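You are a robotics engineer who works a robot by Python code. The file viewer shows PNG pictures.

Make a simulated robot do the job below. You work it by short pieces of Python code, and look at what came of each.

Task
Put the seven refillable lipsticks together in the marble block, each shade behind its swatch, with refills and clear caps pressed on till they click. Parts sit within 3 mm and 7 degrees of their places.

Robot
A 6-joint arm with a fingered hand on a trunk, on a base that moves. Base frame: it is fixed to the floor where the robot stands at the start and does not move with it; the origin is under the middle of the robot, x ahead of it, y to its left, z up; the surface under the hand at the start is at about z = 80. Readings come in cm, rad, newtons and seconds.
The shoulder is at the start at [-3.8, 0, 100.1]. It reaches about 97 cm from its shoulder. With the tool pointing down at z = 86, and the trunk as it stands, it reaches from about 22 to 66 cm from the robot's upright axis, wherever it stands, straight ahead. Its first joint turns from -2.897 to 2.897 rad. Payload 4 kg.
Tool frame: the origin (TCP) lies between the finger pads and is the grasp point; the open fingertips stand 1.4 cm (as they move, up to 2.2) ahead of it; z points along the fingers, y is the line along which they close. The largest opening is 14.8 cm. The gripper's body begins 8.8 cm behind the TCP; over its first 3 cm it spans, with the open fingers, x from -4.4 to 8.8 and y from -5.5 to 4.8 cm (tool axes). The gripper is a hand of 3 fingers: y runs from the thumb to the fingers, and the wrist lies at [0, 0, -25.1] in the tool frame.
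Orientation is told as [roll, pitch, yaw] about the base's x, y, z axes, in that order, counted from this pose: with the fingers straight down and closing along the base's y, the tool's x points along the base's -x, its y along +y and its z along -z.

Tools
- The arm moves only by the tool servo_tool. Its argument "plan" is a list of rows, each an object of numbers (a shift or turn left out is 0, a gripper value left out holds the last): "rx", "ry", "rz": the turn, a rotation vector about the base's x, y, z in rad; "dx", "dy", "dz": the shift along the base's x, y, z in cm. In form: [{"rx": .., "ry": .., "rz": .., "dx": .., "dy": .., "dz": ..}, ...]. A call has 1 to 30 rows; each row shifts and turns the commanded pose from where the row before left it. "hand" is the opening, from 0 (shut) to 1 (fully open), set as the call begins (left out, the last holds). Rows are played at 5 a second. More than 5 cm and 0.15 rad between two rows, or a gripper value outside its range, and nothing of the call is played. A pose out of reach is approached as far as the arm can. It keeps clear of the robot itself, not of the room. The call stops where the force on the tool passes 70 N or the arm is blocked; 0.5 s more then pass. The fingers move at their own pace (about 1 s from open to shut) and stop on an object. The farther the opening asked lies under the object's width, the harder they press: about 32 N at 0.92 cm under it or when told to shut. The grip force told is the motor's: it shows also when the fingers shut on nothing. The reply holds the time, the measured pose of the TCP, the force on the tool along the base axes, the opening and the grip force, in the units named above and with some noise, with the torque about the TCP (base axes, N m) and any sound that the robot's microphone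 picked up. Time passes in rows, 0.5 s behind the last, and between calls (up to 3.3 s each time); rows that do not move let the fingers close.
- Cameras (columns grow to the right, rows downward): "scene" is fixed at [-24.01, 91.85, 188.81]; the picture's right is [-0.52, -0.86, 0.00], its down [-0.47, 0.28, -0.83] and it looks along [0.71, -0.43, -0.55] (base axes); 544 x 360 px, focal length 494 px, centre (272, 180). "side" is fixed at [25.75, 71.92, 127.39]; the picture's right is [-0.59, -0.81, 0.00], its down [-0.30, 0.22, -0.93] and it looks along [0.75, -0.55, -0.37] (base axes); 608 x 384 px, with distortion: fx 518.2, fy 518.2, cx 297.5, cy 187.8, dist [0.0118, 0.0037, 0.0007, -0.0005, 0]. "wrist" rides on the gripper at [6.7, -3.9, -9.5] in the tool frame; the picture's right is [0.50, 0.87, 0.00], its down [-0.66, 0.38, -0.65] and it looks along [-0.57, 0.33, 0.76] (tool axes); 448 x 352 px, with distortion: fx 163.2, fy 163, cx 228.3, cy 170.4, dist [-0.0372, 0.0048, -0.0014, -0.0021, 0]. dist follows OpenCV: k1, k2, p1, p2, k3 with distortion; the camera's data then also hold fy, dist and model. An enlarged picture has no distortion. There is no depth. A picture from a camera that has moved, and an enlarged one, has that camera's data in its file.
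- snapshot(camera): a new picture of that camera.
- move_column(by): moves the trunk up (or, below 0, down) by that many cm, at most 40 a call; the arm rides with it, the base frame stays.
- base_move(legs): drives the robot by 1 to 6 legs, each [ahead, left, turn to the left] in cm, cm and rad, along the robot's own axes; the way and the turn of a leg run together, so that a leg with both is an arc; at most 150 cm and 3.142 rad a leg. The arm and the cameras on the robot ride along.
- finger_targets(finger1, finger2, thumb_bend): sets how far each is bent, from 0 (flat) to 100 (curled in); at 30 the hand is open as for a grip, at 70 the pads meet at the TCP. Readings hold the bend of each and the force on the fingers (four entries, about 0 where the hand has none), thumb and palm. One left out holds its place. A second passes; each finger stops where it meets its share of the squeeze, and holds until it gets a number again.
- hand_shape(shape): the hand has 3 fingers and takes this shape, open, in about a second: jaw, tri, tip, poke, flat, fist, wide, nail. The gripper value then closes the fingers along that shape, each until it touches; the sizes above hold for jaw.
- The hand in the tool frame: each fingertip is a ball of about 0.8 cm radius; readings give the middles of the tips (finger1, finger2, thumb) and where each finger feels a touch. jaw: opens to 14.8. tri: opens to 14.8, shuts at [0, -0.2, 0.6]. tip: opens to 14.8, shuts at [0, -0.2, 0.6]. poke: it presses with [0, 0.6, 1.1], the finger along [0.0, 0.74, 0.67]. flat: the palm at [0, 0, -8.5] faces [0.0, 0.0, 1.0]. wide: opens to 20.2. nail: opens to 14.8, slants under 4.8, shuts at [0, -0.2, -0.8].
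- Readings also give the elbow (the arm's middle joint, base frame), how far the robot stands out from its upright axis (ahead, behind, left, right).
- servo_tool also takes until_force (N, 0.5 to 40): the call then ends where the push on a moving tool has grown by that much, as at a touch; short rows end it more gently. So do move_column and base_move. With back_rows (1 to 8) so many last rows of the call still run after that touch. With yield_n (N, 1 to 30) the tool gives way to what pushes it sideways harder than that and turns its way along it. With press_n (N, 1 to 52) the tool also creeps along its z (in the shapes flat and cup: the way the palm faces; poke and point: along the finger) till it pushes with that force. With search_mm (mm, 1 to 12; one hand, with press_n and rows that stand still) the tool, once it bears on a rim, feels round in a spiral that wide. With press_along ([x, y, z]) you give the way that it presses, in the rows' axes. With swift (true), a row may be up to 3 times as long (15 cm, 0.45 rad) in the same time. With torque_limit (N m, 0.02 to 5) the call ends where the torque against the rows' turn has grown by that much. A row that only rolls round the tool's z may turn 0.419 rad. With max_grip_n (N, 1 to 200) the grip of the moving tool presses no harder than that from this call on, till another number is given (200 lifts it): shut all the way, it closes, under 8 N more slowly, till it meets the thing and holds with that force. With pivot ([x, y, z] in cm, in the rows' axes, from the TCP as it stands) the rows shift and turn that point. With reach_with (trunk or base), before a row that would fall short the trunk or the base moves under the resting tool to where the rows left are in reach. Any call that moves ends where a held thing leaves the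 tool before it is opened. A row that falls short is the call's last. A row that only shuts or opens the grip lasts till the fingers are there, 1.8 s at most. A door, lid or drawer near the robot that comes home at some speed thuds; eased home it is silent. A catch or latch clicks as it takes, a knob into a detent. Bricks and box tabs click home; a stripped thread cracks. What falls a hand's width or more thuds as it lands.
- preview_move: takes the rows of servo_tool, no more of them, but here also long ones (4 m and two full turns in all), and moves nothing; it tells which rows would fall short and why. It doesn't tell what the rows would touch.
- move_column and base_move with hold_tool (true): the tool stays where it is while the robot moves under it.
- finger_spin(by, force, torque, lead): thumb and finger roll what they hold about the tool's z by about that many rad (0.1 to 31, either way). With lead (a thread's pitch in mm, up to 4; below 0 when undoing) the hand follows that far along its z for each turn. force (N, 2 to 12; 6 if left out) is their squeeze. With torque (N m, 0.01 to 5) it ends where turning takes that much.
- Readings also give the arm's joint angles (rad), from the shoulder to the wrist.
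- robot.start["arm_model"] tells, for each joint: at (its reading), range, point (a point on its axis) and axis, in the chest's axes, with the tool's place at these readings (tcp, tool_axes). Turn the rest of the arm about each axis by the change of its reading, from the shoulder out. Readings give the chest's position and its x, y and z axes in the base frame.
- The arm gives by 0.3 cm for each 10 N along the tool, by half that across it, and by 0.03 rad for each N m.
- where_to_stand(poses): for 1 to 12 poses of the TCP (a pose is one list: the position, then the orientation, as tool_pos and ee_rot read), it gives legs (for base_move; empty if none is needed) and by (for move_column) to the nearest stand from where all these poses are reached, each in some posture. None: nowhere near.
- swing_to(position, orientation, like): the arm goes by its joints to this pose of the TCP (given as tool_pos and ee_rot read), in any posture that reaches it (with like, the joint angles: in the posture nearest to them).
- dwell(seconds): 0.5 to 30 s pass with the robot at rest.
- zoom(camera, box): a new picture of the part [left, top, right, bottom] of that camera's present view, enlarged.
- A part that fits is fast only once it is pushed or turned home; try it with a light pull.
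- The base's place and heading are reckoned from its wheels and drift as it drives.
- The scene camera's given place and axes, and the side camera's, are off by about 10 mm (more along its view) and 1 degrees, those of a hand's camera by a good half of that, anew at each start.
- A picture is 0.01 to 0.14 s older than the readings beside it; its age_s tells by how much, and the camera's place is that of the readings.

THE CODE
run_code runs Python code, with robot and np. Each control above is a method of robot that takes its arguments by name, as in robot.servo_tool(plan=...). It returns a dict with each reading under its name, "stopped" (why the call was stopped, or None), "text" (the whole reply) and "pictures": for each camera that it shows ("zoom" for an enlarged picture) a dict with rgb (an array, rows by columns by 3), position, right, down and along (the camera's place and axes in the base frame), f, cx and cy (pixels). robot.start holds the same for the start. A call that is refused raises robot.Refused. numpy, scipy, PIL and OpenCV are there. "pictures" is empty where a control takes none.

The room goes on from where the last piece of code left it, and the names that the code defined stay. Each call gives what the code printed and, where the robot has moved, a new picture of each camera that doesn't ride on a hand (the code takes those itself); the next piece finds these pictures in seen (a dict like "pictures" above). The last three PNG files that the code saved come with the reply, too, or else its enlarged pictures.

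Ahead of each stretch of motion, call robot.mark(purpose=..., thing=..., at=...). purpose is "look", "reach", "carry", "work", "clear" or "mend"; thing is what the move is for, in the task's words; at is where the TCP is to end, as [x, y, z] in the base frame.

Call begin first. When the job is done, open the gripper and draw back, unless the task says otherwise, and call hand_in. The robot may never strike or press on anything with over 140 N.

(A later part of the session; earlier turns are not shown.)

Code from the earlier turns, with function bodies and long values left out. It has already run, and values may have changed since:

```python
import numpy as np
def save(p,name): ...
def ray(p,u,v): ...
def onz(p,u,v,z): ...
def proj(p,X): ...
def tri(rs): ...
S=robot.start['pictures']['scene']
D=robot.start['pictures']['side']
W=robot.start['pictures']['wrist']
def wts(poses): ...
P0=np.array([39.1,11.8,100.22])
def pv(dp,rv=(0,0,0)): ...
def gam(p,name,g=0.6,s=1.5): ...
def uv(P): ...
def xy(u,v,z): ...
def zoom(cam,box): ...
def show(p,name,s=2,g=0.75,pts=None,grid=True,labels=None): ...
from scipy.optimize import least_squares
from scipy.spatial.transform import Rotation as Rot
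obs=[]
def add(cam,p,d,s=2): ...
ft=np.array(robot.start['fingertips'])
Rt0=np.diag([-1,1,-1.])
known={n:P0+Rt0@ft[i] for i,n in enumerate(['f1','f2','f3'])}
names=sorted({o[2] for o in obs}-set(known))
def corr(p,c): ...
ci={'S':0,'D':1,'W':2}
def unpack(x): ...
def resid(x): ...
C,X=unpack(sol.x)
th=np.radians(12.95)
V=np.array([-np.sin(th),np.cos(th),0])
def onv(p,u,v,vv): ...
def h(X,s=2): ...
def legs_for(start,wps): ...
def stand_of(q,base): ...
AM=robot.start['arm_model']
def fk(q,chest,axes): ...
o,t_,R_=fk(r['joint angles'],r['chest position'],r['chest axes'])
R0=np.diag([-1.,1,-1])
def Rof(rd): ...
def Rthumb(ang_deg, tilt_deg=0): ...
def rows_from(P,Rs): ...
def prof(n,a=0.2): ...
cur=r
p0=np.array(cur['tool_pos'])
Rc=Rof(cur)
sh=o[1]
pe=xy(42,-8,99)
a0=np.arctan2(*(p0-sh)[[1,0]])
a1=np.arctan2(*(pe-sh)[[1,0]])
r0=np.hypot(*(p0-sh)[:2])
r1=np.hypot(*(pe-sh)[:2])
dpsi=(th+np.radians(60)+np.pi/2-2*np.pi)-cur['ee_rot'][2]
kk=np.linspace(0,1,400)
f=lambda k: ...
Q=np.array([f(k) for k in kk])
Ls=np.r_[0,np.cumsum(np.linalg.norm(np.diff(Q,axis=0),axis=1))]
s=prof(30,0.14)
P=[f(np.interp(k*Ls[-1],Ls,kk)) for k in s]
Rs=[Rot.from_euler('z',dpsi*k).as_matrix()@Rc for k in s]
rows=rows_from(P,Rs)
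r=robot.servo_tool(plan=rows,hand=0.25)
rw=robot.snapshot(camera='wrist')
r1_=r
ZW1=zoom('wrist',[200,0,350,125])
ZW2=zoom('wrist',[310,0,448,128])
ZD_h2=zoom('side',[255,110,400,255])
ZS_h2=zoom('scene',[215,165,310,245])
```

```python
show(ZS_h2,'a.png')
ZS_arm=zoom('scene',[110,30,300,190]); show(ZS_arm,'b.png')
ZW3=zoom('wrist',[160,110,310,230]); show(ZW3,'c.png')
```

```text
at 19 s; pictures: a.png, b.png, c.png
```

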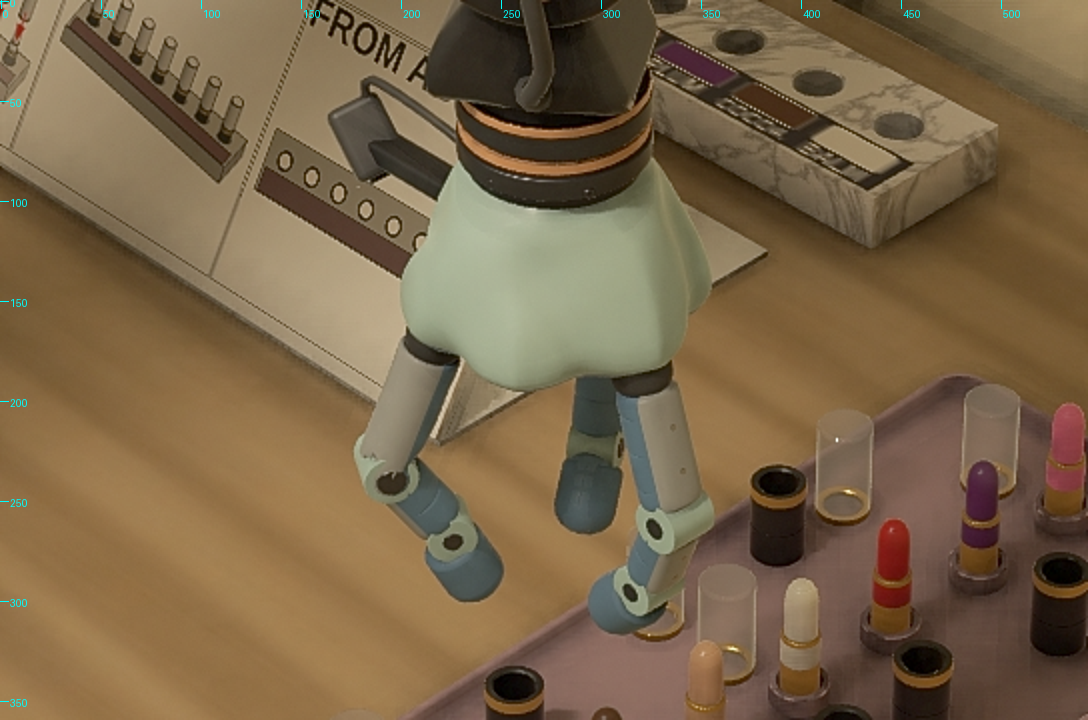

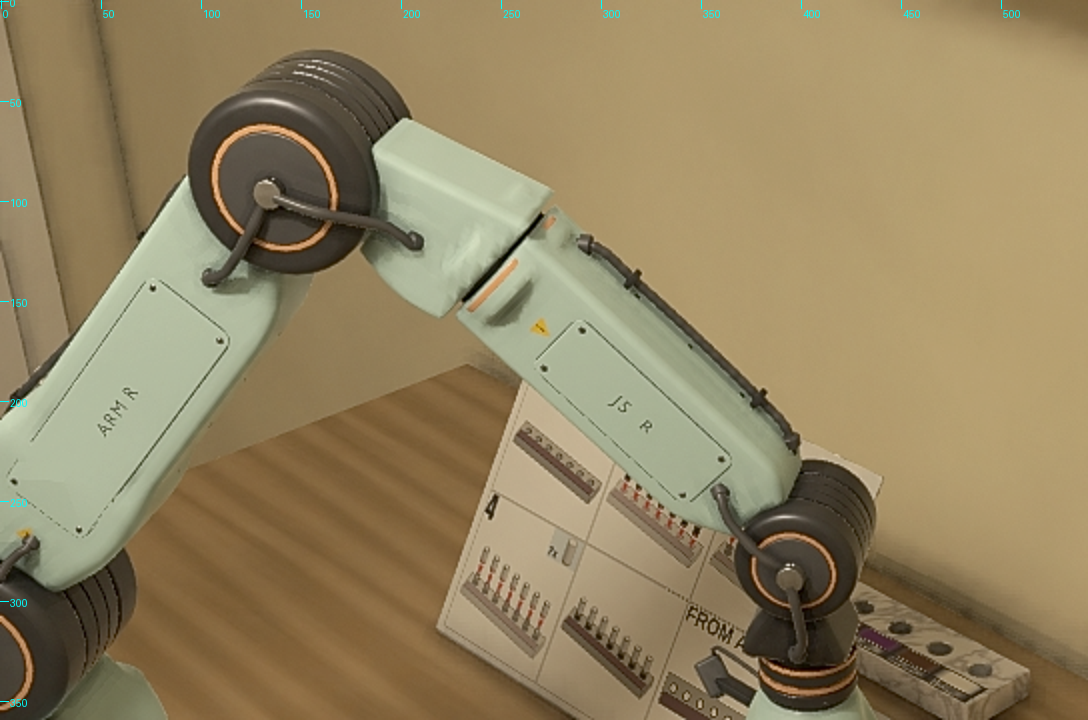

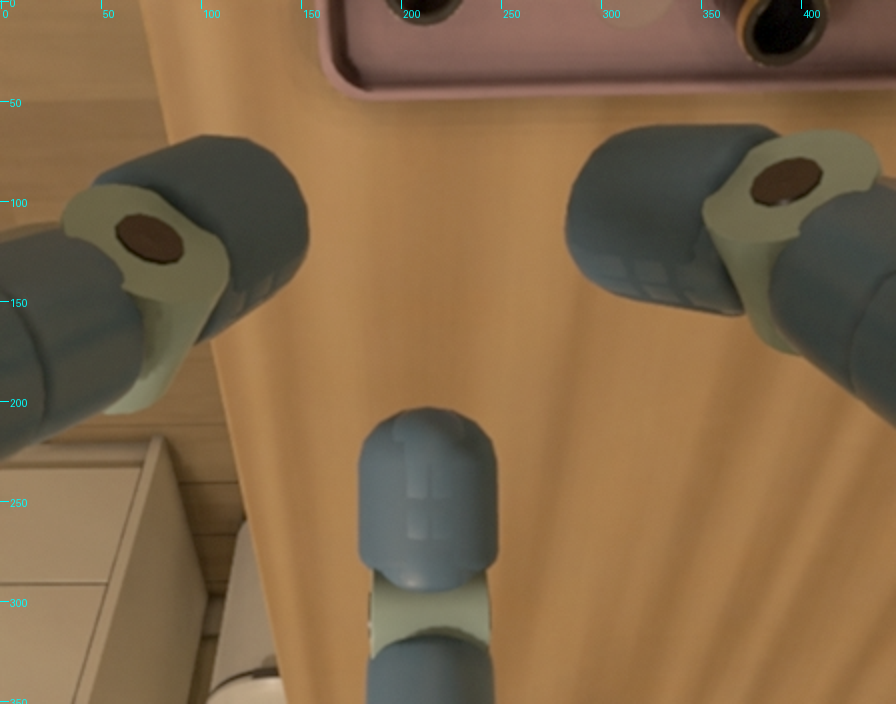

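```python
add('W1',ZW1,dict(c1=(202,606),c2=(529,643),c3=(684,595),c6=(511,96),k2=(370,563),orange=(239,420),cocoa=(460,411),nude=(689,402)))
add('W1',ZW2,dict(c3=(118,586),c4=(294,570),c5=(560,571),k4=(263,221),k7=(678,611),nude=(121,402),balm=(343,395),red=(563,387),plum=(790,380)))
add('W1',ZW3,dict(f1b=(653,215),f2b=(428,476),f3b=(222,220)))
add('D',ZD_h2,dict(f3b=(474,668),f2b=(680,699),f1b=(607,606)))
add('S',ZS_h2,dict(f3b=(472,570),f2b=(620,603),f1b=(585,503)))
def wcorr(p,c):
    B=np.stack([p['right'],p['down'],p['along']],1)
    return corr(p,np.r_[B@c[:3],B@c[3:]])
PIV=np.array([105.2,74.6,0])
def odo2true(P,o):
    return (Rot.from_euler('z',o[2]).as_matrix()@(np.array(P)-PIV).T).T+PIV+[o[0],o[1],0]
def true2odo(P,o):
    return (Rot.from_euler('z',-o[2]).as_matrix()@(np.array(P)-PIV-[o[0],o[1],0]).T).T+PIV
def camT(p,o):
    q=dict(p); R=Rot.from_euler('z',o[2]).as_matrix(); q['position']=odo2true(p['position'],o)
    for k in ('right','down','along'): q[k]=R@np.array(p[k])
    return q
tipsb={n:np.array(r1_['tool_pos'])+Rof(r1_)@np.array(r1_['fingertips'][i]) for i,n in enumerate(['f1b','f2b','f3b'])}
def unpack2(x):
    C=x[:18].reshape(3,6); o=x[18:21]; X=dict(zip(names,x[21:].reshape(-1,3))); X.update(known)
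    for n in tipsb: X[n]=odo2true(tipsb[n],o)
    return C,o,X
def camof(cam,p,C,o):
    if cam in 'SD': return corr(p,C[ci[cam]])
    q=wcorr(p,C[2]); return q if cam=='W' else camT(q,o)
def resid2(x,verbose=False):
    C,o,X=unpack2(x); r=[]
    for cam,p,n,u,v in obs:
        e=proj(camof(cam,p,C,o),X[n])[0]-[u,v]; r+=list(e/(2.0 if n[0]=='f' else 0.7))
        if verbose and np.abs(e).max()>1.3: print(cam,n,e)
    for i,k in enumerate((1,1,.55)):
        r+=list(C[i,:3]/(1.0*k))+list(C[i,3:]/(0.012*k))
    for g in (['c%d'%i for i in range(1,8)],['k%d'%i for i in range(1,8)],['orange','cocoa','nude','balm','red','plum','pink'],['h1','h2','h3','h4','bft','bbt']):
        z=np.array([X[n][2] for n in g]); r+=list((z-z.mean())/0.03)
    r+=[(X['T1'][2]-80)/.5,(X['T1'][2]-X['T2'][2])/.05,(X['bfb'][2]-X['T1'][2]-.05)/.1,(X['pl1'][2]-X['T1'][2]-.1)/.1,(X['ct1'][2]-X['ct2'][2])/.05]
    r+=list((X['bft'][:2]-X['bfb'][:2])/.05)
    return np.array(r)
sol=least_squares(resid2,np.r_[C[:2].ravel(),np.zeros(9),np.array([X[n] for n in names]).ravel()],loss='soft_l1')
C,OD,X=unpack2(sol.x); print(C[:,:3],np.degrees(C[:,3:]),OD[:2],np.degrees(OD[2]),np.sqrt(np.mean(sol.fun**2)))
resid2(sol.x,True)
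d=X['T1']-X['T2']; th=np.arctan2(d[1],d[0])-np.pi/2; print(np.degrees(th))
U=np.array([np.cos(th),np.sin(th),0]); V=np.array([-np.sin(th),np.cos(th),0]); E0=X['T1']*[1,1,0]-150*U
for n in names: print(n,uv(X[n]),X[n][2].round(2))
print('robot',uv(odo2true([105.16,74.6,0],OD)))
CS,CD,CW=C[0].copy(),C[1].copy(),C[2].copy()
```

```text
[[ 0.94 -1.67 -1.25]
 [-0.88  0.1   0.82]
 [-0.14 -0.14  1.01]] [[-0.09  0.21 -0.84]
 [-0.65  0.25  0.24]
 [ 0.42 -0.2   0.  ]] [ 0.19 -1.65] -1.527110582187449 0.7564207661905549
S f2 [ 3.24 -1.05]
W1 f1b [-10.4    5.14]
W1 f2b [ 1.31 -6.6 ]
W1 f3b [ 6.09 -0.26]
D f3b [ 3.42 -0.49]
D f2b [-3.9  -6.44]
D f1b [-1.2   1.58]
S f3b [ 1.69 -0.35]
S f2b [-1.92 -3.88]
S f1b [-0.75  2.84]
13.311600933311077
T1 [150.   0.] 80.35
T2 [150.   -60.34] 80.35
balm [ 46.05 -23.45] 85.71
bbt [ 63.55 -54.62] 83.08
bfb [ 63.68 -46.99] 80.4
bft [ 63.72 -46.97] 83.09
c1 [41.52 -7.84] 84.18
c2 [ 40.18 -16.87] 84.17
c3 [ 41.39 -20.67] 84.17
c4 [ 41.73 -25.27] 84.18
c5 [ 41.45 -32.59] 84.17
c6 [ 51.09 -14.05] 84.16
c7 [ 52.4  -29.08] 84.17
cb2 [107.45 -24.82] 80.92
cocoa [ 46.06 -13.6 ] 85.71
ct1 [ 66.51 -39.11] 106.39
ct2 [107.5  -39.46] 106.39
ea [ 74.51 -42.52] 80.68
h1 [ 66.49 -51.54] 83.09
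h2 [ 71.2  -51.61] 83.08
h3 [ 75.87 -51.64] 83.09
h4 [ 80.56 -51.65] 83.08
k1 [52.63 -7.94] 80.99
k2 [ 41.49 -12.84] 80.99
k3 [ 52.66 -22.8 ] 80.99
k4 [ 49.07 -22.9 ] 80.98
k5 [ 52.37 -32.81] 80.99
k6 [ 49.42 -37.93] 80.99
k7 [ 38.98 -40.53] 81.01
nude [ 46.07 -18.52] 85.71
orange [46.07 -8.73] 85.72
pink [ 46.04 -38.25] 85.7
pl1 [ 66.6  -24.87] 80.49
pl2 [ 66.48 -43.56] 80.58
plum [ 46.01 -33.28] 85.69
red [ 46.03 -28.34] 85.69
robot [84.54 22.41]
at 19 s; pictures: none, as the robot has not moved
```

```python
def tipoff(ftip,dr,dz):
    f=np.array(ftip,float); rr=np.hypot(f[0],f[1]); return f+[dr*f[0]/rr,dr*f[1]/rr,dz]
def unpack2(x):
    C=x[:18].reshape(3,6); o=x[18:21]; t=x[21:25]; X=dict(zip(names,x[25:].reshape(-1,3)))
    for i,n in enumerate(['f1','f2','f3']):
        X[n]=P0+Rt0@tipoff(ft[i],t[0],t[1])
        X[n+'b']=odo2true(np.array(r1_['tool_pos'])+Rof(r1_)@tipoff(r1_['fingertips'][i],t[2],t[3]),o)
    return C,o,X
def resid3(x): return np.r_[resid2(x),x[21:25]/0.25]
sol=least_squares(resid3,np.r_[sol.x[:21],np.zeros(4),sol.x[21:]],loss='soft_l1')
C,OD,X=unpack2(sol.x); print(C[:,:3],np.degrees(C[:,3:]),OD[:2],np.degrees(OD[2]),sol.x[21:25],np.sqrt(np.mean(sol.fun**2)))
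resid2(sol.x,True)
d=X['T1']-X['T2']; th=np.arctan2(d[1],d[0])-np.pi/2; print(np.degrees(th))
U=np.array([np.cos(th),np.sin(th),0]); V=np.array([-np.sin(th),np.cos(th),0]); E0=X['T1']*[1,1,0]-150*U
for n in ['T2','c1','c5','k1','k7','orange','pink','h1','h4','ct1','ct2']: print(n,uv(X[n]),X[n][2].round(2))
print('robot',uv(odo2true([105.16,74.6,0],OD)))
CS,CD,CW=C[0].copy(),C[1].copy(),C[2].copy()
print('free',[uv(p) for p in [(90,67.5),(120,75)]],'not offered',[uv(p) for p in [(97.5,67.5),(127.5,75),(60,60)]])
hd=0.375; f_=np.array([np.cos(hd),np.sin(hd),0]); l_=np.array([-np.sin(hd),np.cos(hd),0])
for a,l in ((-15,0),(-22.5,0),(45,-7.5),(37.5,-7.5),(30,-7.5),(22.5,-7.5),(-45,7.5)): print(a,l,uv(odo2true(PIV+a*f_+l*l_,OD)))
```

```text
[[-0.03 -0.62 -0.18]
 [-1.13  0.91  1.22]
 [-0.18 -0.16  0.77]] [[-0.1   0.12 -0.85]
 [-0.63  0.17  0.22]
 [ 0.37 -0.21  0.02]] [ 0.63 -1.45] -1.55357576086154 [ 0.07 -0.02  0.26  0.  ] 0.5658008224744298
S f2 [ 3.49 -0.87]
S f1 [ 0.47 -1.75]
W1 f1b [-0.71  2.72]
W1 f2b [ 2.33 -0.88]
W1 f3b [-0.62 -2.71]
D f2b [ 0.49 -4.52]
S f2b [ 1.09 -2.07]
13.407006038773213
T2 [150.   -61.28] 80.18
c1 [39.88 -7.69] 84.0
c5 [ 39.76 -32.81] 83.99
k1 [51.15 -7.83] 80.77
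k7 [ 37.24 -40.84] 80.79
orange [44.5  -8.61] 85.56
pink [ 44.41 -38.56] 85.54
h1 [ 65.11 -52.05] 82.94
h4 [ 79.41 -52.22] 82.94
ct1 [ 65.06 -39.36] 106.6
ct2 [106.72 -39.9 ] 106.6
robot [82.93 22.44]
free [array([66.26, 20.6 ]), array([97.18, 20.94])] not offered [array([73.56, 18.86]), array([104.48,  19.2 ]), array([35.34, 20.26])]
-15 0 [68.07 20.73]
-22.5 0 [60.62 19.87]
45 -7.5 [128.53  20.09]
37.5 -7.5 [121.08  19.24]
30 -7.5 [113.63  18.39]
22.5 -7.5 [106.18  17.54]
-45 7.5 [37.41 24.77]
at 19 s; pictures: none, as the robot has not moved
```

```python
def ik(pos,R,q0,chest,axes):
    idx=[0,1,3,4,5,6]
    def f(z):
        q=np.zeros(7); q[idx]=z; _,t,Rt=fk(q,chest,axes)
        return np.r_[t-pos,20*Rot.from_matrix(Rt@R.T).as_rotvec()]
    lo=np.array([AM['range'][i][0] for i in idx]); hi=np.array([AM['range'][i][1] for i in idx]); lo[2]=0.215
    s=least_squares(f,np.clip(np.array(q0)[idx],lo+1e-3,hi-1e-3),bounds=(lo,hi)); q=np.zeros(7); q[idx]=s.x
    return q,np.linalg.norm(s.fun)
def segdist(a,b,c,d):
    t=np.linspace(0,1,120)[:,None]; A=a+t*(b-a); w=d-c; s=np.clip((A-c)@w/(w@w),0,1)[:,None]; return np.linalg.norm(A-(c+s*w),axis=1).min()
Rz=Rot.from_euler('z',OD[2]).as_matrix()
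ch=odo2true(r['chest position'],OD)-1.8*U-2.25*V; axs=(Rz@np.array(r['chest axes']).T).T
hs=[X['h1']+(X['h4']-X['h1'])*i/3 for i in range(7)]
for i in (0,1,2,3,6):
  for tilt in (2,3,4,5,6,7,8):
    out=[]
    for z in (84.6,90,95):
        p=hs[i].copy(); p[2]=z
        q,e=ik(p,Rthumb(90,tilt),[1.7,1.2,0,0.8,0,1.2,0],ch,axs); o,_,_=fk(q,ch,axs)
        out.append('z%.0f e%.2f elb%.2f d%.1f clr%.1f'%(z,e,q[3],np.linalg.norm(o[5]-o[1]),segdist(o[4],o[5],X['ct1'],X['ct2'])))
    print(i+1,tilt,' | '.join(out))
Za=corr(ZS_arm,CS); o,_,_=fk(r['joint angles'],r['chest position'],r['chest axes']); o=odo2true(np.array(o),OD)
a=o[5]-o[4]; a/=np.linalg.norm(a); side=np.cross(a,[0,0,1.]); side/=np.linalg.norm(side); dn=np.cross(a,side); dn*=-np.sign(dn[2])
if (np.array(Za['position'])-o[5])@side<0: side=-side
pts=[o[5]-a*k+side*2.8+dn*d for k in (0,6,12,18) for d in (0,2,3,4)]
show(ZS_arm,'a.png',pts=proj(Za,np.array(pts)))
```

```text
1 2 z85 e0.27 elb0.22 d72.4 clr5.2 | z90 e0.14 elb0.22 d72.4 clr9.7 | z95 e0.24 elb0.22 d72.4 clr13.9
1 3 z85 e0.01 elb0.22 d72.4 clr5.1 | z90 e0.00 elb0.36 d72.2 clr10.5 | z95 e0.00 elb0.28 d72.4 clr14.3
1 4 z85 e0.00 elb0.43 d72.0 clr6.1 | z90 e0.00 elb0.48 d71.8 clr10.9 | z95 e0.00 elb0.44 d71.9 clr15.0
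1 5 z85 e0.00 elb0.52 d71.6 clr6.4 | z90 e0.00 elb0.55 d71.3 clr11.1 | z95 e0.00 elb0.53 d71.5 clr15.3
1 6 z85 e0.00 elb0.59 d71.1 clr6.5 | z90 e0.00 elb0.62 d70.9 clr11.1 | z95 e0.00 elb0.59 d71.1 clr15.4
1 7 z85 e0.00 elb0.64 d70.7 clr6.6 | z90 e0.00 elb0.67 d70.5 clr11.1 | z95 e0.00 elb0.65 d70.6 clr15.4
1 8 z85 e0.00 elb0.69 d70.3 clr6.6 | z90 e0.00 elb0.72 d70.1 clr11.1 | z95 e0.00 elb0.70 d70.2 clr15.4
2 2 z85 e0.00 elb0.39 d72.1 clr6.2 | z90 e0.00 elb0.45 d71.9 clr11.0 | z95 e0.00 elb0.41 d72.1 clr15.0
2 3 z85 e0.00 elb0.49 d71.7 clr6.6 | z90 e0.00 elb0.53 d71.5 clr11.3 | z95 e0.00 elb0.50 d71.6 clr15.4
2 4 z85 e0.00 elb0.57 d71.2 clr6.8 | z90 e0.00 elb0.60 d71.0 clr11.4 | z95 e0.00 elb0.58 d71.2 clr15.6
2 5 z85 e0.00 elb0.63 d70.8 clr6.9 | z90 e0.00 elb0.66 d70.6 clr11.4 | z95 e0.00 elb0.64 d70.8 clr15.7
2 6 z85 e0.00 elb0.68 d70.4 clr6.9 | z90 e0.00 elb0.71 d70.2 clr11.4 | z95 e0.00 elb0.69 d70.3 clr15.7
2 7 z85 e0.00 elb0.73 d70.0 clr6.9 | z90 e0.00 elb0.76 d69.7 clr11.4 | z95 e0.00 elb0.74 d69.9 clr15.6
2 8 z85 e0.00 elb0.78 d69.5 clr6.8 | z90 e0.00 elb0.80 d69.3 clr11.3 | z95 e0.00 elb0.78 d69.5 clr15.5
3 2 z85 e0.00 elb0.49 d71.7 clr6.7 | z90 e0.00 elb0.53 d71.5 clr11.4 | z95 e0.00 elb0.50 d71.6 clr15.5
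3 3 z85 e0.00 elb0.57 d71.3 clr7.0 | z90 e0.00 elb0.60 d71.0 clr11.5 | z95 e0.00 elb0.58 d71.2 clr15.7
3 4 z85 e0.00 elb0.63 d70.8 clr7.1 | z90 e0.00 elb0.66 d70.6 clr11.6 | z95 e0.00 elb0.64 d70.8 clr15.8
3 5 z85 e0.00 elb0.68 d70.4 clr7.1 | z90 e0.00 elb0.71 d70.2 clr11.6 | z95 e0.00 elb0.69 d70.3 clr15.8
3 6 z85 e0.00 elb0.73 d70.0 clr7.1 | z90 e0.00 elb0.76 d69.7 clr11.6 | z95 e0.00 elb0.74 d69.9 clr15.8
3 7 z85 e0.00 elb0.78 d69.5 clr7.0 | z90 e0.00 elb0.80 d69.3 clr11.5 | z95 e0.00 elb0.78 d69.5 clr15.7
3 8 z85 e0.00 elb0.82 d69.1 clr6.9 | z90 e0.00 elb0.84 d68.9 clr11.4 | z95 e0.00 elb0.82 d69.0 clr15.6
4 2 z85 e0.00 elb0.51 d71.6 clr6.8 | z90 e0.00 elb0.55 d71.4 clr11.4 | z95 e0.00 elb0.52 d71.5 clr15.5
4 3 z85 e0.00 elb0.58 d71.2 clr7.0 | z90 e0.00 elb0.61 d70.9 clr11.6 | z95 e0.00 elb0.59 d71.1 clr15.7
4 4 z85 e0.00 elb0.64 d70.7 clr7.1 | z90 e0.00 elb0.67 d70.5 clr11.6 | z95 e0.00 elb0.65 d70.7 clr15.8
4 5 z85 e0.00 elb0.70 d70.3 clr7.2 | z90 e0.00 elb0.72 d70.1 clr11.6 | z95 e0.00 elb0.70 d70.2 clr15.8
4 6 z85 e0.00 elb0.74 d69.9 clr7.1 | z90 e0.00 elb0.77 d69.6 clr11.6 | z95 e0.00 elb0.75 d69.8 clr15.8
4 7 z85 e0.00 elb0.79 d69.4 clr7.1 | z90 e0.00 elb0.81 d69.2 clr11.5 | z95 e0.00 elb0.79 d69.4 clr15.7
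4 8 z85 e0.00 elb0.83 d69.0 clr7.0 | z90 e0.00 elb0.85 d68.8 clr11.4 | z95 e0.00 elb0.83 d68.9 clr15.6
7 2 z85 e0.48 elb0.22 d72.4 clr5.1 | z90 e0.35 elb0.22 d72.4 clr9.7 | z95 e0.45 elb0.22 d72.4 clr13.9
7 3 z85 e0.21 elb0.22 d72.4 clr5.1 | z90 e0.08 elb0.22 d72.4 clr9.7 | z95 e0.18 elb0.22 d72.4 clr13.9
7 4 z85 e0.00 elb0.31 d72.3 clr5.5 | z90 e0.00 elb0.39 d72.1 clr10.5 | z95 e0.00 elb0.34 d72.3 clr14.5
7 5 z85 e0.00 elb0.45 d71.9 clr6.1 | z90 e0.00 elb0.50 d71.7 clr10.8 | z95 e0.00 elb0.46 d71.8 clr15.0
7 6 z85 e0.00 elb0.53 d71.5 clr6.3 | z90 e0.00 elb0.57 d71.2 clr10.9 | z95 e0.00 elb0.54 d71.4 clr15.2
7 7 z85 e0.00 elb0.60 d71.0 clr6.4 | z90 e0.00 elb0.63 d70.8 clr11.0 | z95 e0.00 elb0.61 d71.0 clr15.3
7 8 z85 e0.00 elb0.65 d70.6 clr6.4 | z90 e0.00 elb0.68 d70.4 clr10.9 | z95 e0.00 elb0.66 d70.5 clr15.3
at 19 s; pictures: a.png
```

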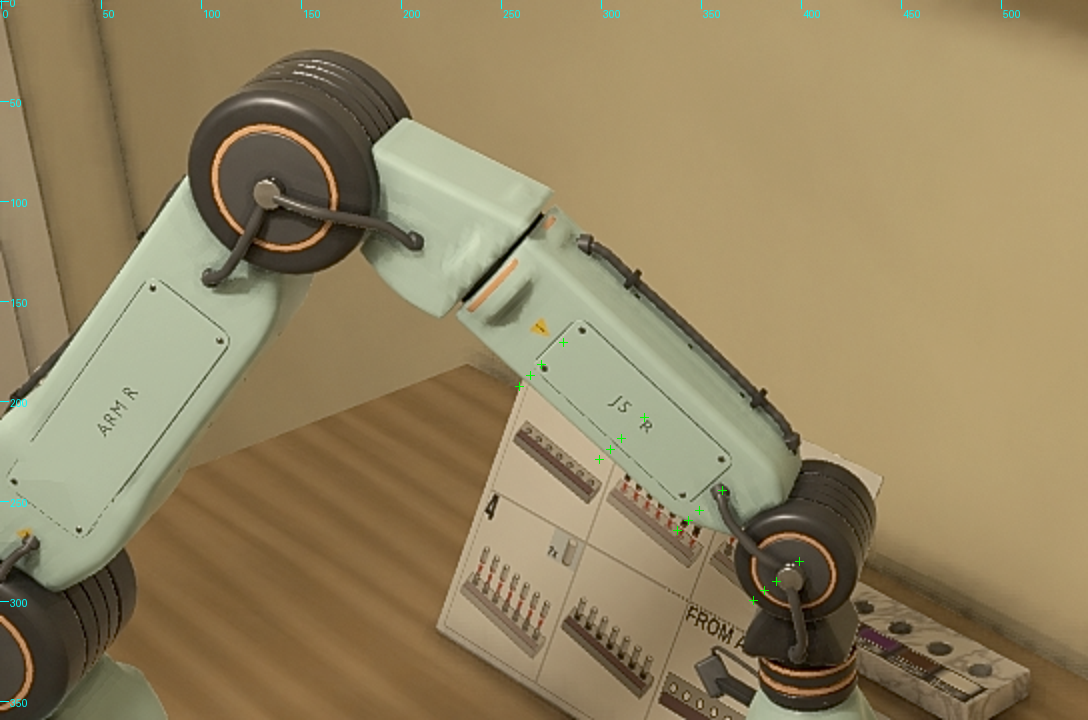

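```python
hd=0.375+OD[2]; d=-1.2*U-2.25*V
leg=[float(d@[np.cos(hd),np.sin(hd),0]),float(d@[-np.sin(hd),np.cos(hd),0]),0.0]; print(leg)
robot.mark(purpose='reach',thing='lipstick case',at=[71.5,32.1,99.0])
r=robot.base_move(legs=[leg]); print(r['text'])
print(uv(odo2true([*r['robot x, y, heading'][:2],0],OD)))
ZW4=zoom('wrist',[180,0,330,125]); show(ZW4,'a.png')
ZW5=zoom('wrist',[300,0,448,128]); show(ZW5,'b.png')
```

```text
[-1.4479217756877936, -2.0990527700582247, 0.0]
time: 20.1
tool_pos: [71.73, 31.99, 99.02]
ee_rot: [-0.002, -0.004, 2.847]
contact_force: [-0.5, 0.1, 1.1]
wrist_torque: [0.03, 0.01, 0.01]
grip_width: 3.57
gripper_force: 0.0
shape: jaw
bend: [60.0, 60.0, 60.0]
finger forces: [0.0, 0.0, 0.0, 0.1, 0.0, 0.0]
fingertips: [[2.24, 1.33, 0.6], [-2.31, 1.33, 0.56], [0.02, -2.68, 0.61]]
joint angles: [2.615, 0.635, 0.0, 1.782, 0.065, 0.813, -0.426]
elbow: [89.86, 52.92, 145.13]
trunk travel left (down, up): [-29.8, 1.9]
robot x, y, heading: [104.29, 72.04, 0.37]
stands out: [26.0, 51.7, 34.4, 32.1]
chest position: [100.18, 70.46, 115.47]
chest axes: [[0.9274, 0.3603, -0.1009], [-0.3621, 0.9321, 0.0006], [0.0942, 0.036, 0.9949]]
[81.43 20.19]
at 20 s; pictures: scene, side, a.png, b.png
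```

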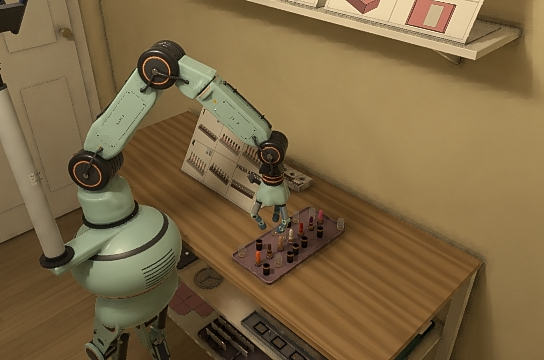

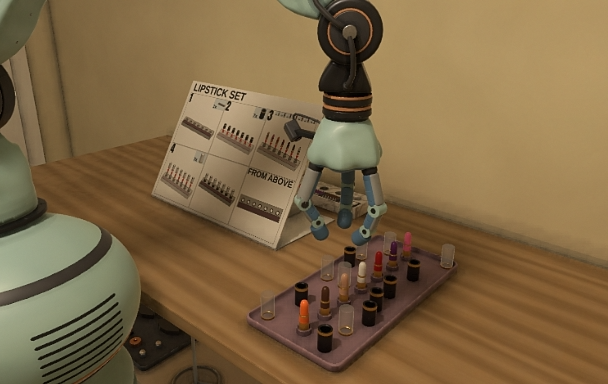

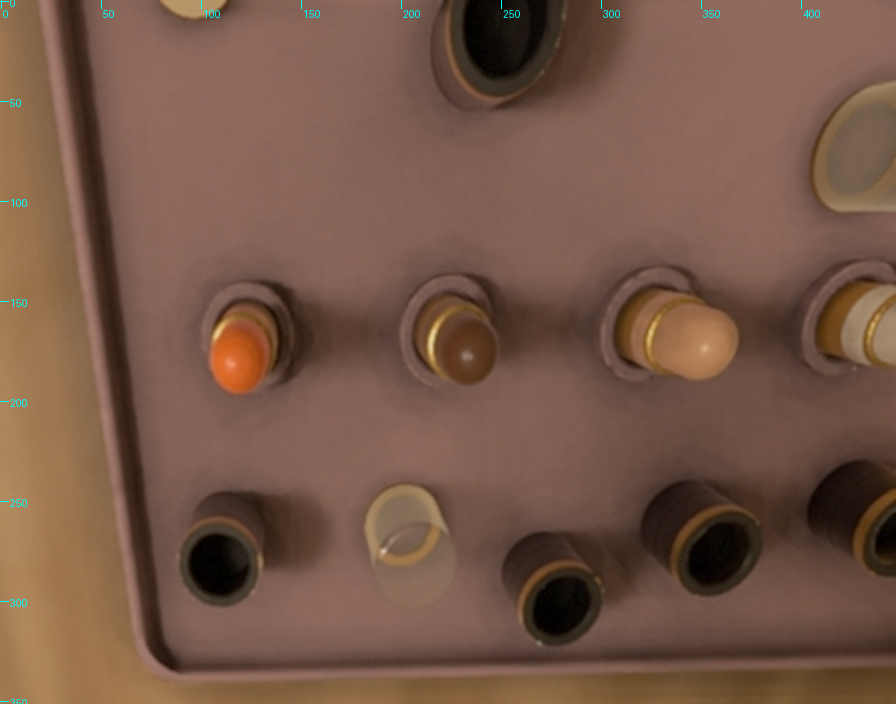

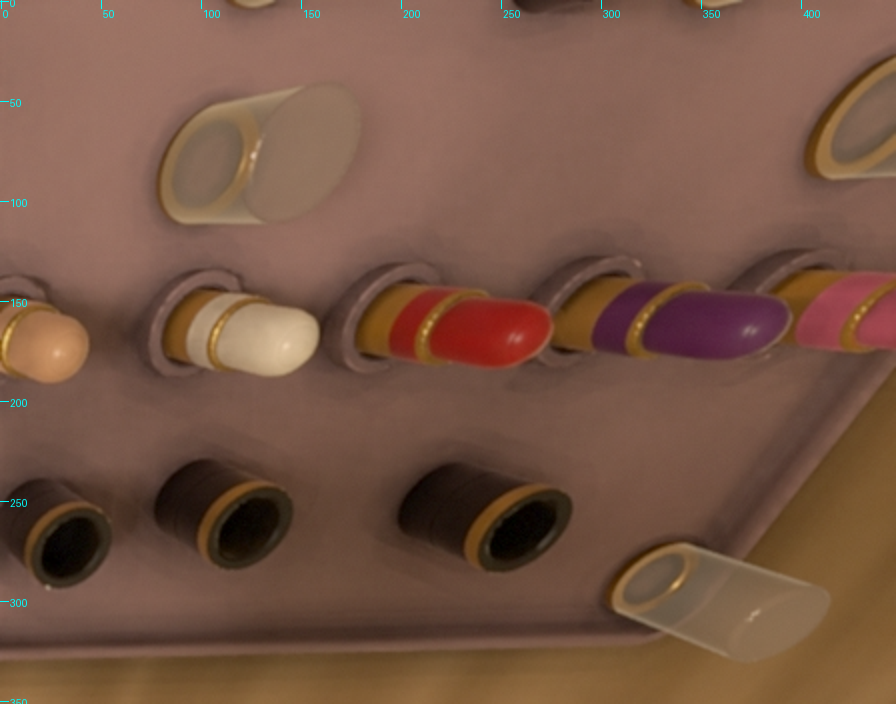

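```python
add('W2',ZW4,dict(c1=(220,567),c2=(562,606),c3=(720,553),k2=(403,526),orange=(239,360),cocoa=(469,350),nude=(701,343)))
add('W2',ZW5,dict(c3=(72,549),c4=(251,527),c5=(524,530),k4=(209,162),k7=(654,577),nude=(54,349),balm=(284,340),red=(512,333),plum=(748,325)))
def fo(o):
    r=[]
    for cam,p,n,u,v in obs:
        if cam=='W2': r+=list(proj(camT(wcorr(p,CW),o),X[n])[0]-[u,v])
    return np.r_[r,(o[2]-OD[2])/0.002]
s2=least_squares(fo,OD); print(OD,s2.x,np.sqrt(np.mean(s2.fun**2))); OD2=s2.x
ZD_p=zoom('side',[275,290,376,354]); show(ZD_p,'a.png',g=0.6)
p=corr(ZD_p,CD)
pts=[];lab=[]
for n in ('c1','orange','k2'):
    for z in np.arange(80.5,86.6,0.5):
        pts.append([*X[n][:2],z]); lab.append('%.1f'%z if z%1==0 else '')
show(ZD_p,'b.png',g=0.6,pts=proj(p,np.array(pts)),labels=lab)
for n in ('c1','orange','k2'): print(n,p['f']*2/((X[n]-p['position'])@p['along']))
```

```text
[ 0.63 -1.45 -0.03] [ 0.65 -1.41 -0.03] 0.9512889354861991
c1 86.04837699468845
orange 82.76757864975671
k2 80.74854245148191
at 20 s; pictures: a.png, b.png
```

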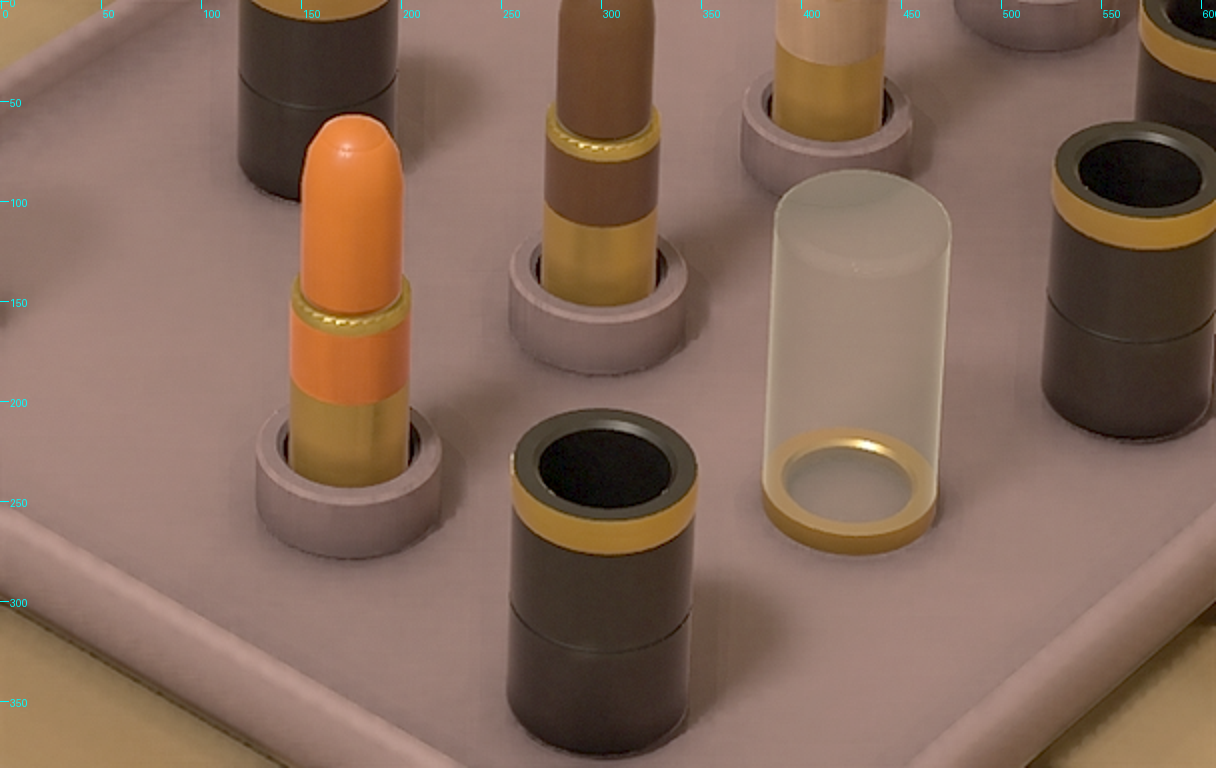

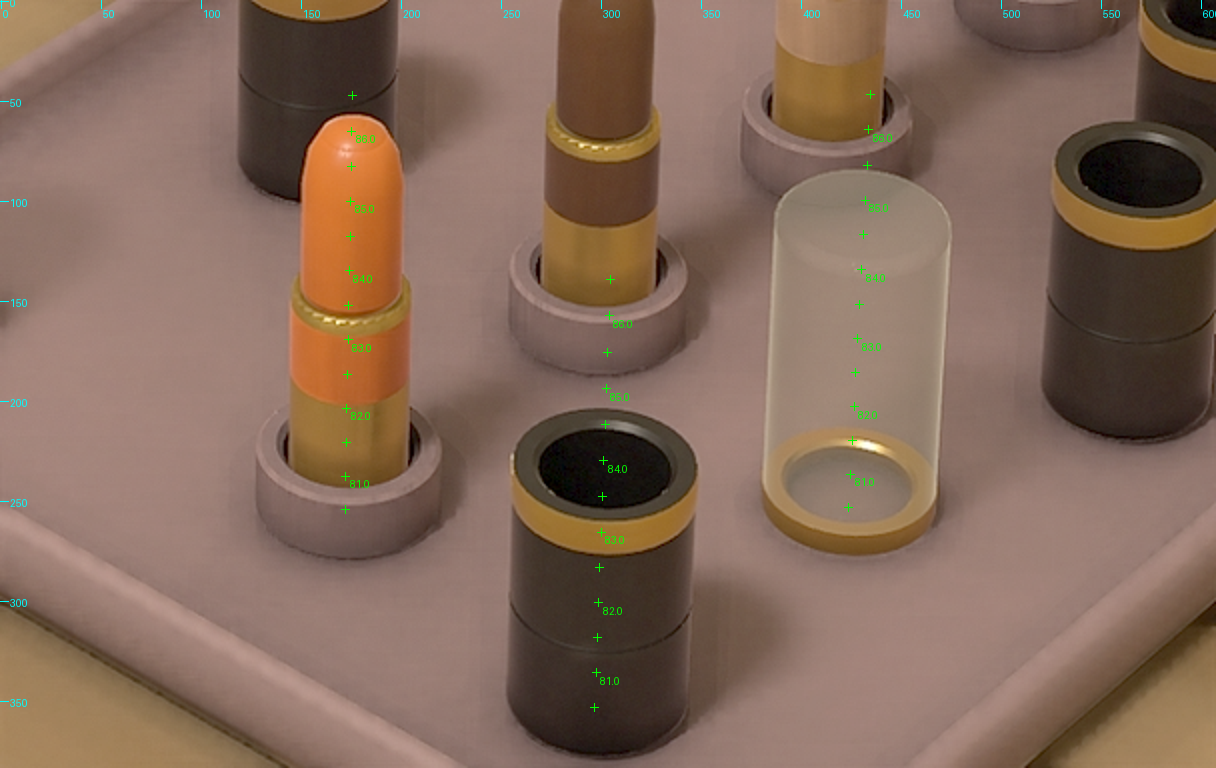

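```python
from scipy.ndimage import map_coordinates, gaussian_filter
A={n:true2odo(X[n],OD2) for n in names}
E0=true2odo(E0,OD2); th=th-OD2[2]; U=np.array([np.cos(th),np.sin(th),0]); V=np.array([-np.sin(th),np.cos(th),0]); Z=np.array([0,0,1.])
def fixcam(p,which):
    q=corr(p,CS if which=='scene' else CD); R=Rot.from_euler('z',-OD2[2]).as_matrix(); q['position']=true2odo(q['position'],OD2)
    for k in ('right','down','along'): q[k]=R@q[k]
    return q
for i in range(7): A['h%d'%(i+1)]=true2odo(hs[i],OD2)
ZT=80.62
cases=['c%d'%i for i in range(1,8)]; caps=['k%d'%i for i in range(1,8)]; refs=['balm','cocoa','plum','red','orange','pink','nude']
# things standing: name -> (xy, radius, top z)
stand={n:(A[n][:2].copy(),1.08,83.97) for n in cases}
stand.update({n:(A[n][:2].copy(),1.09,84.72) for n in caps}); stand.update({n:(A[n][:2].copy(),0.72,86.1) for n in refs})
def finger_pts(rt):
    K=np.array([[rt,0.6],[rt+0.7,-0.95],[rt+2.4,-3.3],[3.5,-7.5]]); pts=[]
    for a,b in zip(K[:-1],K[1:]):
        for t in np.linspace(0,1,7): pts.append(a+t*(b-a))
    pts=np.array(pts)
    return np.concatenate([np.stack([pts[:,0]*np.cos(a),pts[:,0]*np.sin(a),pts[:,1]],1) for a in np.radians([30,150,270])])
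def clearance(pos,R,rt,skip):
    F=finger_pts(rt)@R.T+pos; best=(99,None)
    for n,(c,rad,zt) in stand.items():
        if n in skip: continue
        dr=np.maximum(np.linalg.norm(F[:,:2]-c,axis=1)-rad,0); dz=np.maximum(F[:,2]-zt,0)
        d=np.hypot(dr,dz).min()-0.85
        if d<best[0]: best=(d,n)
    return best
for n in cases:
    print(n,uv(A[n]),' '.join('%d:%.1f'%(a,clearance(np.r_[A[n][:2],84.0],Rthumb(a,4),2.45,[n])[0]) for a in range(0,121,10)))
print(robot.preview_move(plan=[dict(dx=0)])['text']); print(np.array(r['tool_pos'])+np.array(r['fingertips'])@Rof(r).T)
```

```text
c1 [39.88 -7.69] 0:-0.6 10:0.1 20:0.2 30:0.1 40:0.2 50:0.6 60:1.0 70:1.3 80:0.6 90:-0.1 100:-0.6 110:-0.7 120:-0.3
c2 [ 38.51 -16.85] 0:0.6 10:0.6 20:0.1 30:-0.2 40:-0.5 50:-0.6 60:-0.6 70:-0.8 80:-0.7 90:-0.3 100:0.2 110:0.7 120:1.0
c3 [ 39.73 -20.7 ] 0:-0.4 10:-0.1 20:-0.7 30:-0.6 40:-0.0 50:0.3 60:0.6 70:0.5 80:0.1 90:-0.3 100:-0.6 110:-0.7 120:-0.5
c4 [ 40.06 -25.38] 0:0.3 10:-0.5 20:-0.8 30:-0.7 40:-0.1 50:0.6 60:0.7 70:0.1 80:-0.1 90:-0.1 100:-0.1 110:0.1 120:0.2
c5 [ 39.76 -32.81] 0:-0.7 10:-0.1 20:0.7 30:0.5 40:0.2 50:0.3 60:0.8 70:1.4 80:0.7 90:0.1 100:-0.5 110:-0.7 120:-0.4
c6 [ 49.58 -14.02] 0:1.7 10:1.6 20:1.5 30:0.8 40:0.2 50:-0.2 60:-0.3 70:0.0 80:0.6 90:1.0 100:1.1 110:1.1 120:1.3
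c7 [ 50.89 -29.27] 0:-0.1 10:-0.6 20:-0.8 30:-0.8 40:-0.8 50:-0.5 60:0.0 70:0.5 80:0.8 90:0.8 100:0.9 110:0.5 120:-0.0
every row is in reach
fingertips at the last pose, as now bent (base frame): [[73.5, 30.1, 98.4], [69.1, 31.4, 98.4], [72.5, 34.5, 98.4]]
[[73.49 30.07 98.41]
 [69.13 31.39 98.47]
 [72.53 34.55 98.42]]
at 20 s; pictures: scene, side
```

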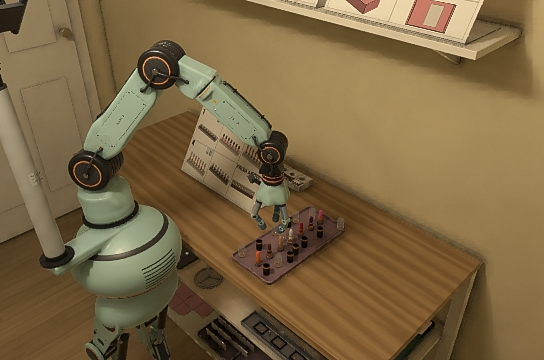

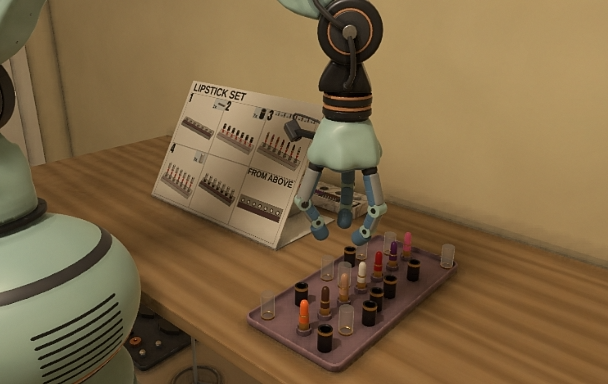

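```python
from scipy.spatial.transform import Slerp
LOG=[]
def do(**kw):
    global cur
    cur=robot.servo_tool(**kw); LOG.append(cur); return cur
def brief(q=None):
    q=q or cur
    extra=[l for l in q['text'].split('\n') if l.split(':')[0] not in ('time','tool_pos','ee_rot','contact_force','wrist_torque','grip_width','gripper_force','shape','bend','finger forces','fingertips','joint angles','elbow','joints allow a turn about the tool\'s z of','trunk travel left (down, up)','robot x, y, heading','stands out','chest position','chest axes')]
    print('t',q['time'],'pos',q['tool_pos'],'rot',q['ee_rot'],'F',q['contact_force'],'w',q['grip_width'],'g',q['gripper_force'],'ff',q['finger forces'],'stop',q['stopped'],extra)
def plan_path(wps,R1,vmax=4.5,acc=1.3,rad=3.0,rwin=(0,1),vend=0.5,v0=0.6,start=None,vfun=None):
    p0=np.array(cur['tool_pos']) if start is None else start[0]; Ra=Rof(cur) if start is None else start[1]
    W=[p0]+[np.array(w,float) for w in wps]; rads=rad if isinstance(rad,(list,tuple)) else [rad]*len(W)
    Q=[W[0]]
    for i in range(1,len(W)-1):
        a,b,c=W[i-1],W[i],W[i+1]; la,lc=np.linalg.norm(b-a),np.linalg.norm(c-b)
        ra=min(rads[i-1],la*(0.5 if i>1 else 0.8)); rc=min(rads[i-1],lc*(0.5 if i<len(W)-2 else 0.8))
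        s=b+(a-b)*ra/la; e=b+(c-b)*rc/lc
        for t in np.linspace(0,1,15): Q.append((1-t)**2*s+2*t*(1-t)*b+t*t*e)
    Q.append(W[-1]); Q=np.array(Q); L=np.r_[0,np.cumsum(np.linalg.norm(np.diff(Q,axis=0),axis=1)+1e-9)]
    ss=np.linspace(0,L[-1],600); Qs=np.stack([np.interp(ss,L,Q[:,k]) for k in range(3)],1)
    w=Rot.from_matrix(R1@Ra.T).as_rotvec()
    x=np.clip((ss/L[-1]-rwin[0])/(rwin[1]-rwin[0]),0,1); g=x*x*(3-2*x)
    v=np.full(600,float(vmax)); ds=ss[1]
    v=np.minimum(v,0.135/(np.abs(np.gradient(g,ds))*np.linalg.norm(w)+1e-9))
    k=max(1,int(0.8/ds)); 
    if 2*k<599:
        cv=np.zeros(600); cv[k:-k]=np.linalg.norm(Qs[2*k:]-2*Qs[k:-k]+Qs[:-2*k],axis=1)/(k*ds)**2
        v=np.minimum(v,np.sqrt(1.6*acc/(cv+1e-9)))
    if vfun is not None: v=np.minimum(v,[vfun(p) for p in Qs])
    v[0]=min(v[0],v0); v[-1]=min(v[-1],vend)
    for i in range(1,600): v[i]=min(v[i],np.sqrt(v[i-1]**2+2*acc*ds))
    for i in range(598,-1,-1): v[i]=min(v[i],np.sqrt(v[i+1]**2+2*acc*ds))
    T=np.r_[0,np.cumsum(ds/(0.5*(v[1:]+v[:-1])))]; n=max(1,int(np.ceil(T[-1]))); tt=np.linspace(0,T[-1],n+1)
    P=np.stack([np.interp(tt,T,Qs[:,k]) for k in range(3)],1); G=np.interp(tt,T,g)
    Rs=[Rot.from_rotvec(w*k).as_matrix()@Ra for k in G]
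    return rows_from(P,Rs),P,Rs
def tcp_for(center,R): return np.array(center)-R@[0,0,0.6]
def err(pos,R):
    print('  pose err',np.array(cur['tool_pos'])-pos,np.degrees(Rot.from_matrix(Rof(cur)@R.T).as_rotvec()))
cur=r
Rg=Rthumb(68,6); pg=tcp_for([*A['c1'][:2],83.47],Rg); ph=pg+4.5*Z
rows,P,Rs=plan_path([ph],Rg,vmax=3); print(len(rows))
robot.mark(purpose='reach',thing='lipstick case',at=[float(x) for x in pg])
do(plan=rows,hand=0.23); brief(); err(ph,Rg); print(cur['fingertips'])
def wz(Pt,half=38):
    # enlarged wrist picture about a point
    Wn=wcorr(wrist_now(),CW); u,v=proj(Wn,Pt)[0]
    return zoom('wrist',[u-half,v-half*352/448,u+half,v+half*352/448])
Wt={k:Rt0.T@np.array(W[k]) for k in ('right','down','along')}; Wt['position']=Rt0.T@(np.array(W['position'])-P0)
def wrist_now():
    q=dict(W); R=Rof(cur)
    for k in ('right','down','along'): q[k]=R@Wt[k]
    q['position']=np.array(cur['tool_pos'])+R@Wt['position']; return q
Zw=wz(A['c1']); show(Zw,'a.png',pts=proj(wcorr(Zw,CW),A['c1']))
Zw2=zoom('wrist',[130,0,448,250]); show(Zw2,'b.png',pts=proj(wcorr(Zw2,CW),np.array([A[n] for n in cases+caps+refs])))
def fz(cam,Pt,half=None):
    p=fixcam(S if cam=='scene' else D,cam); u,v=proj(p,Pt)[0]; half=half or (46 if cam=='scene' else 51); hv=half*(360/544 if cam=='scene' else 384/608)
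    return fixcam(zoom(cam,[u-half,v-hv,u+half,v+hv]),cam)
Zd=fz('side',A['c1']+1.5*Z,70); show(Zd,'c.png',pts=proj(Zd,np.r_[np.array(cur['tool_pos'])+np.array(cur['fingertips'])@Rof(cur).T,[A['c1']]]))
```

```text
6
t 21.6 pos [71.32, 34.4, 88.52] rot [0.104, 0.0, 3.015] F [0.8, 0.6, 0.8] w 3.32 g 0.1 ff [0.0, 0.0, 0.1, 0.0, 0.0, 0.0] stop None []
  pose err [ 0.   -0.01 -0.05] [ 0.04 -0.01 -0.19]
[[2.13, 1.16, 0.64], [-2.18, 1.34, 0.61], [0.03, -2.54, 0.64]]
at 22 s; pictures: scene, side, a.png, b.png, c.png
```

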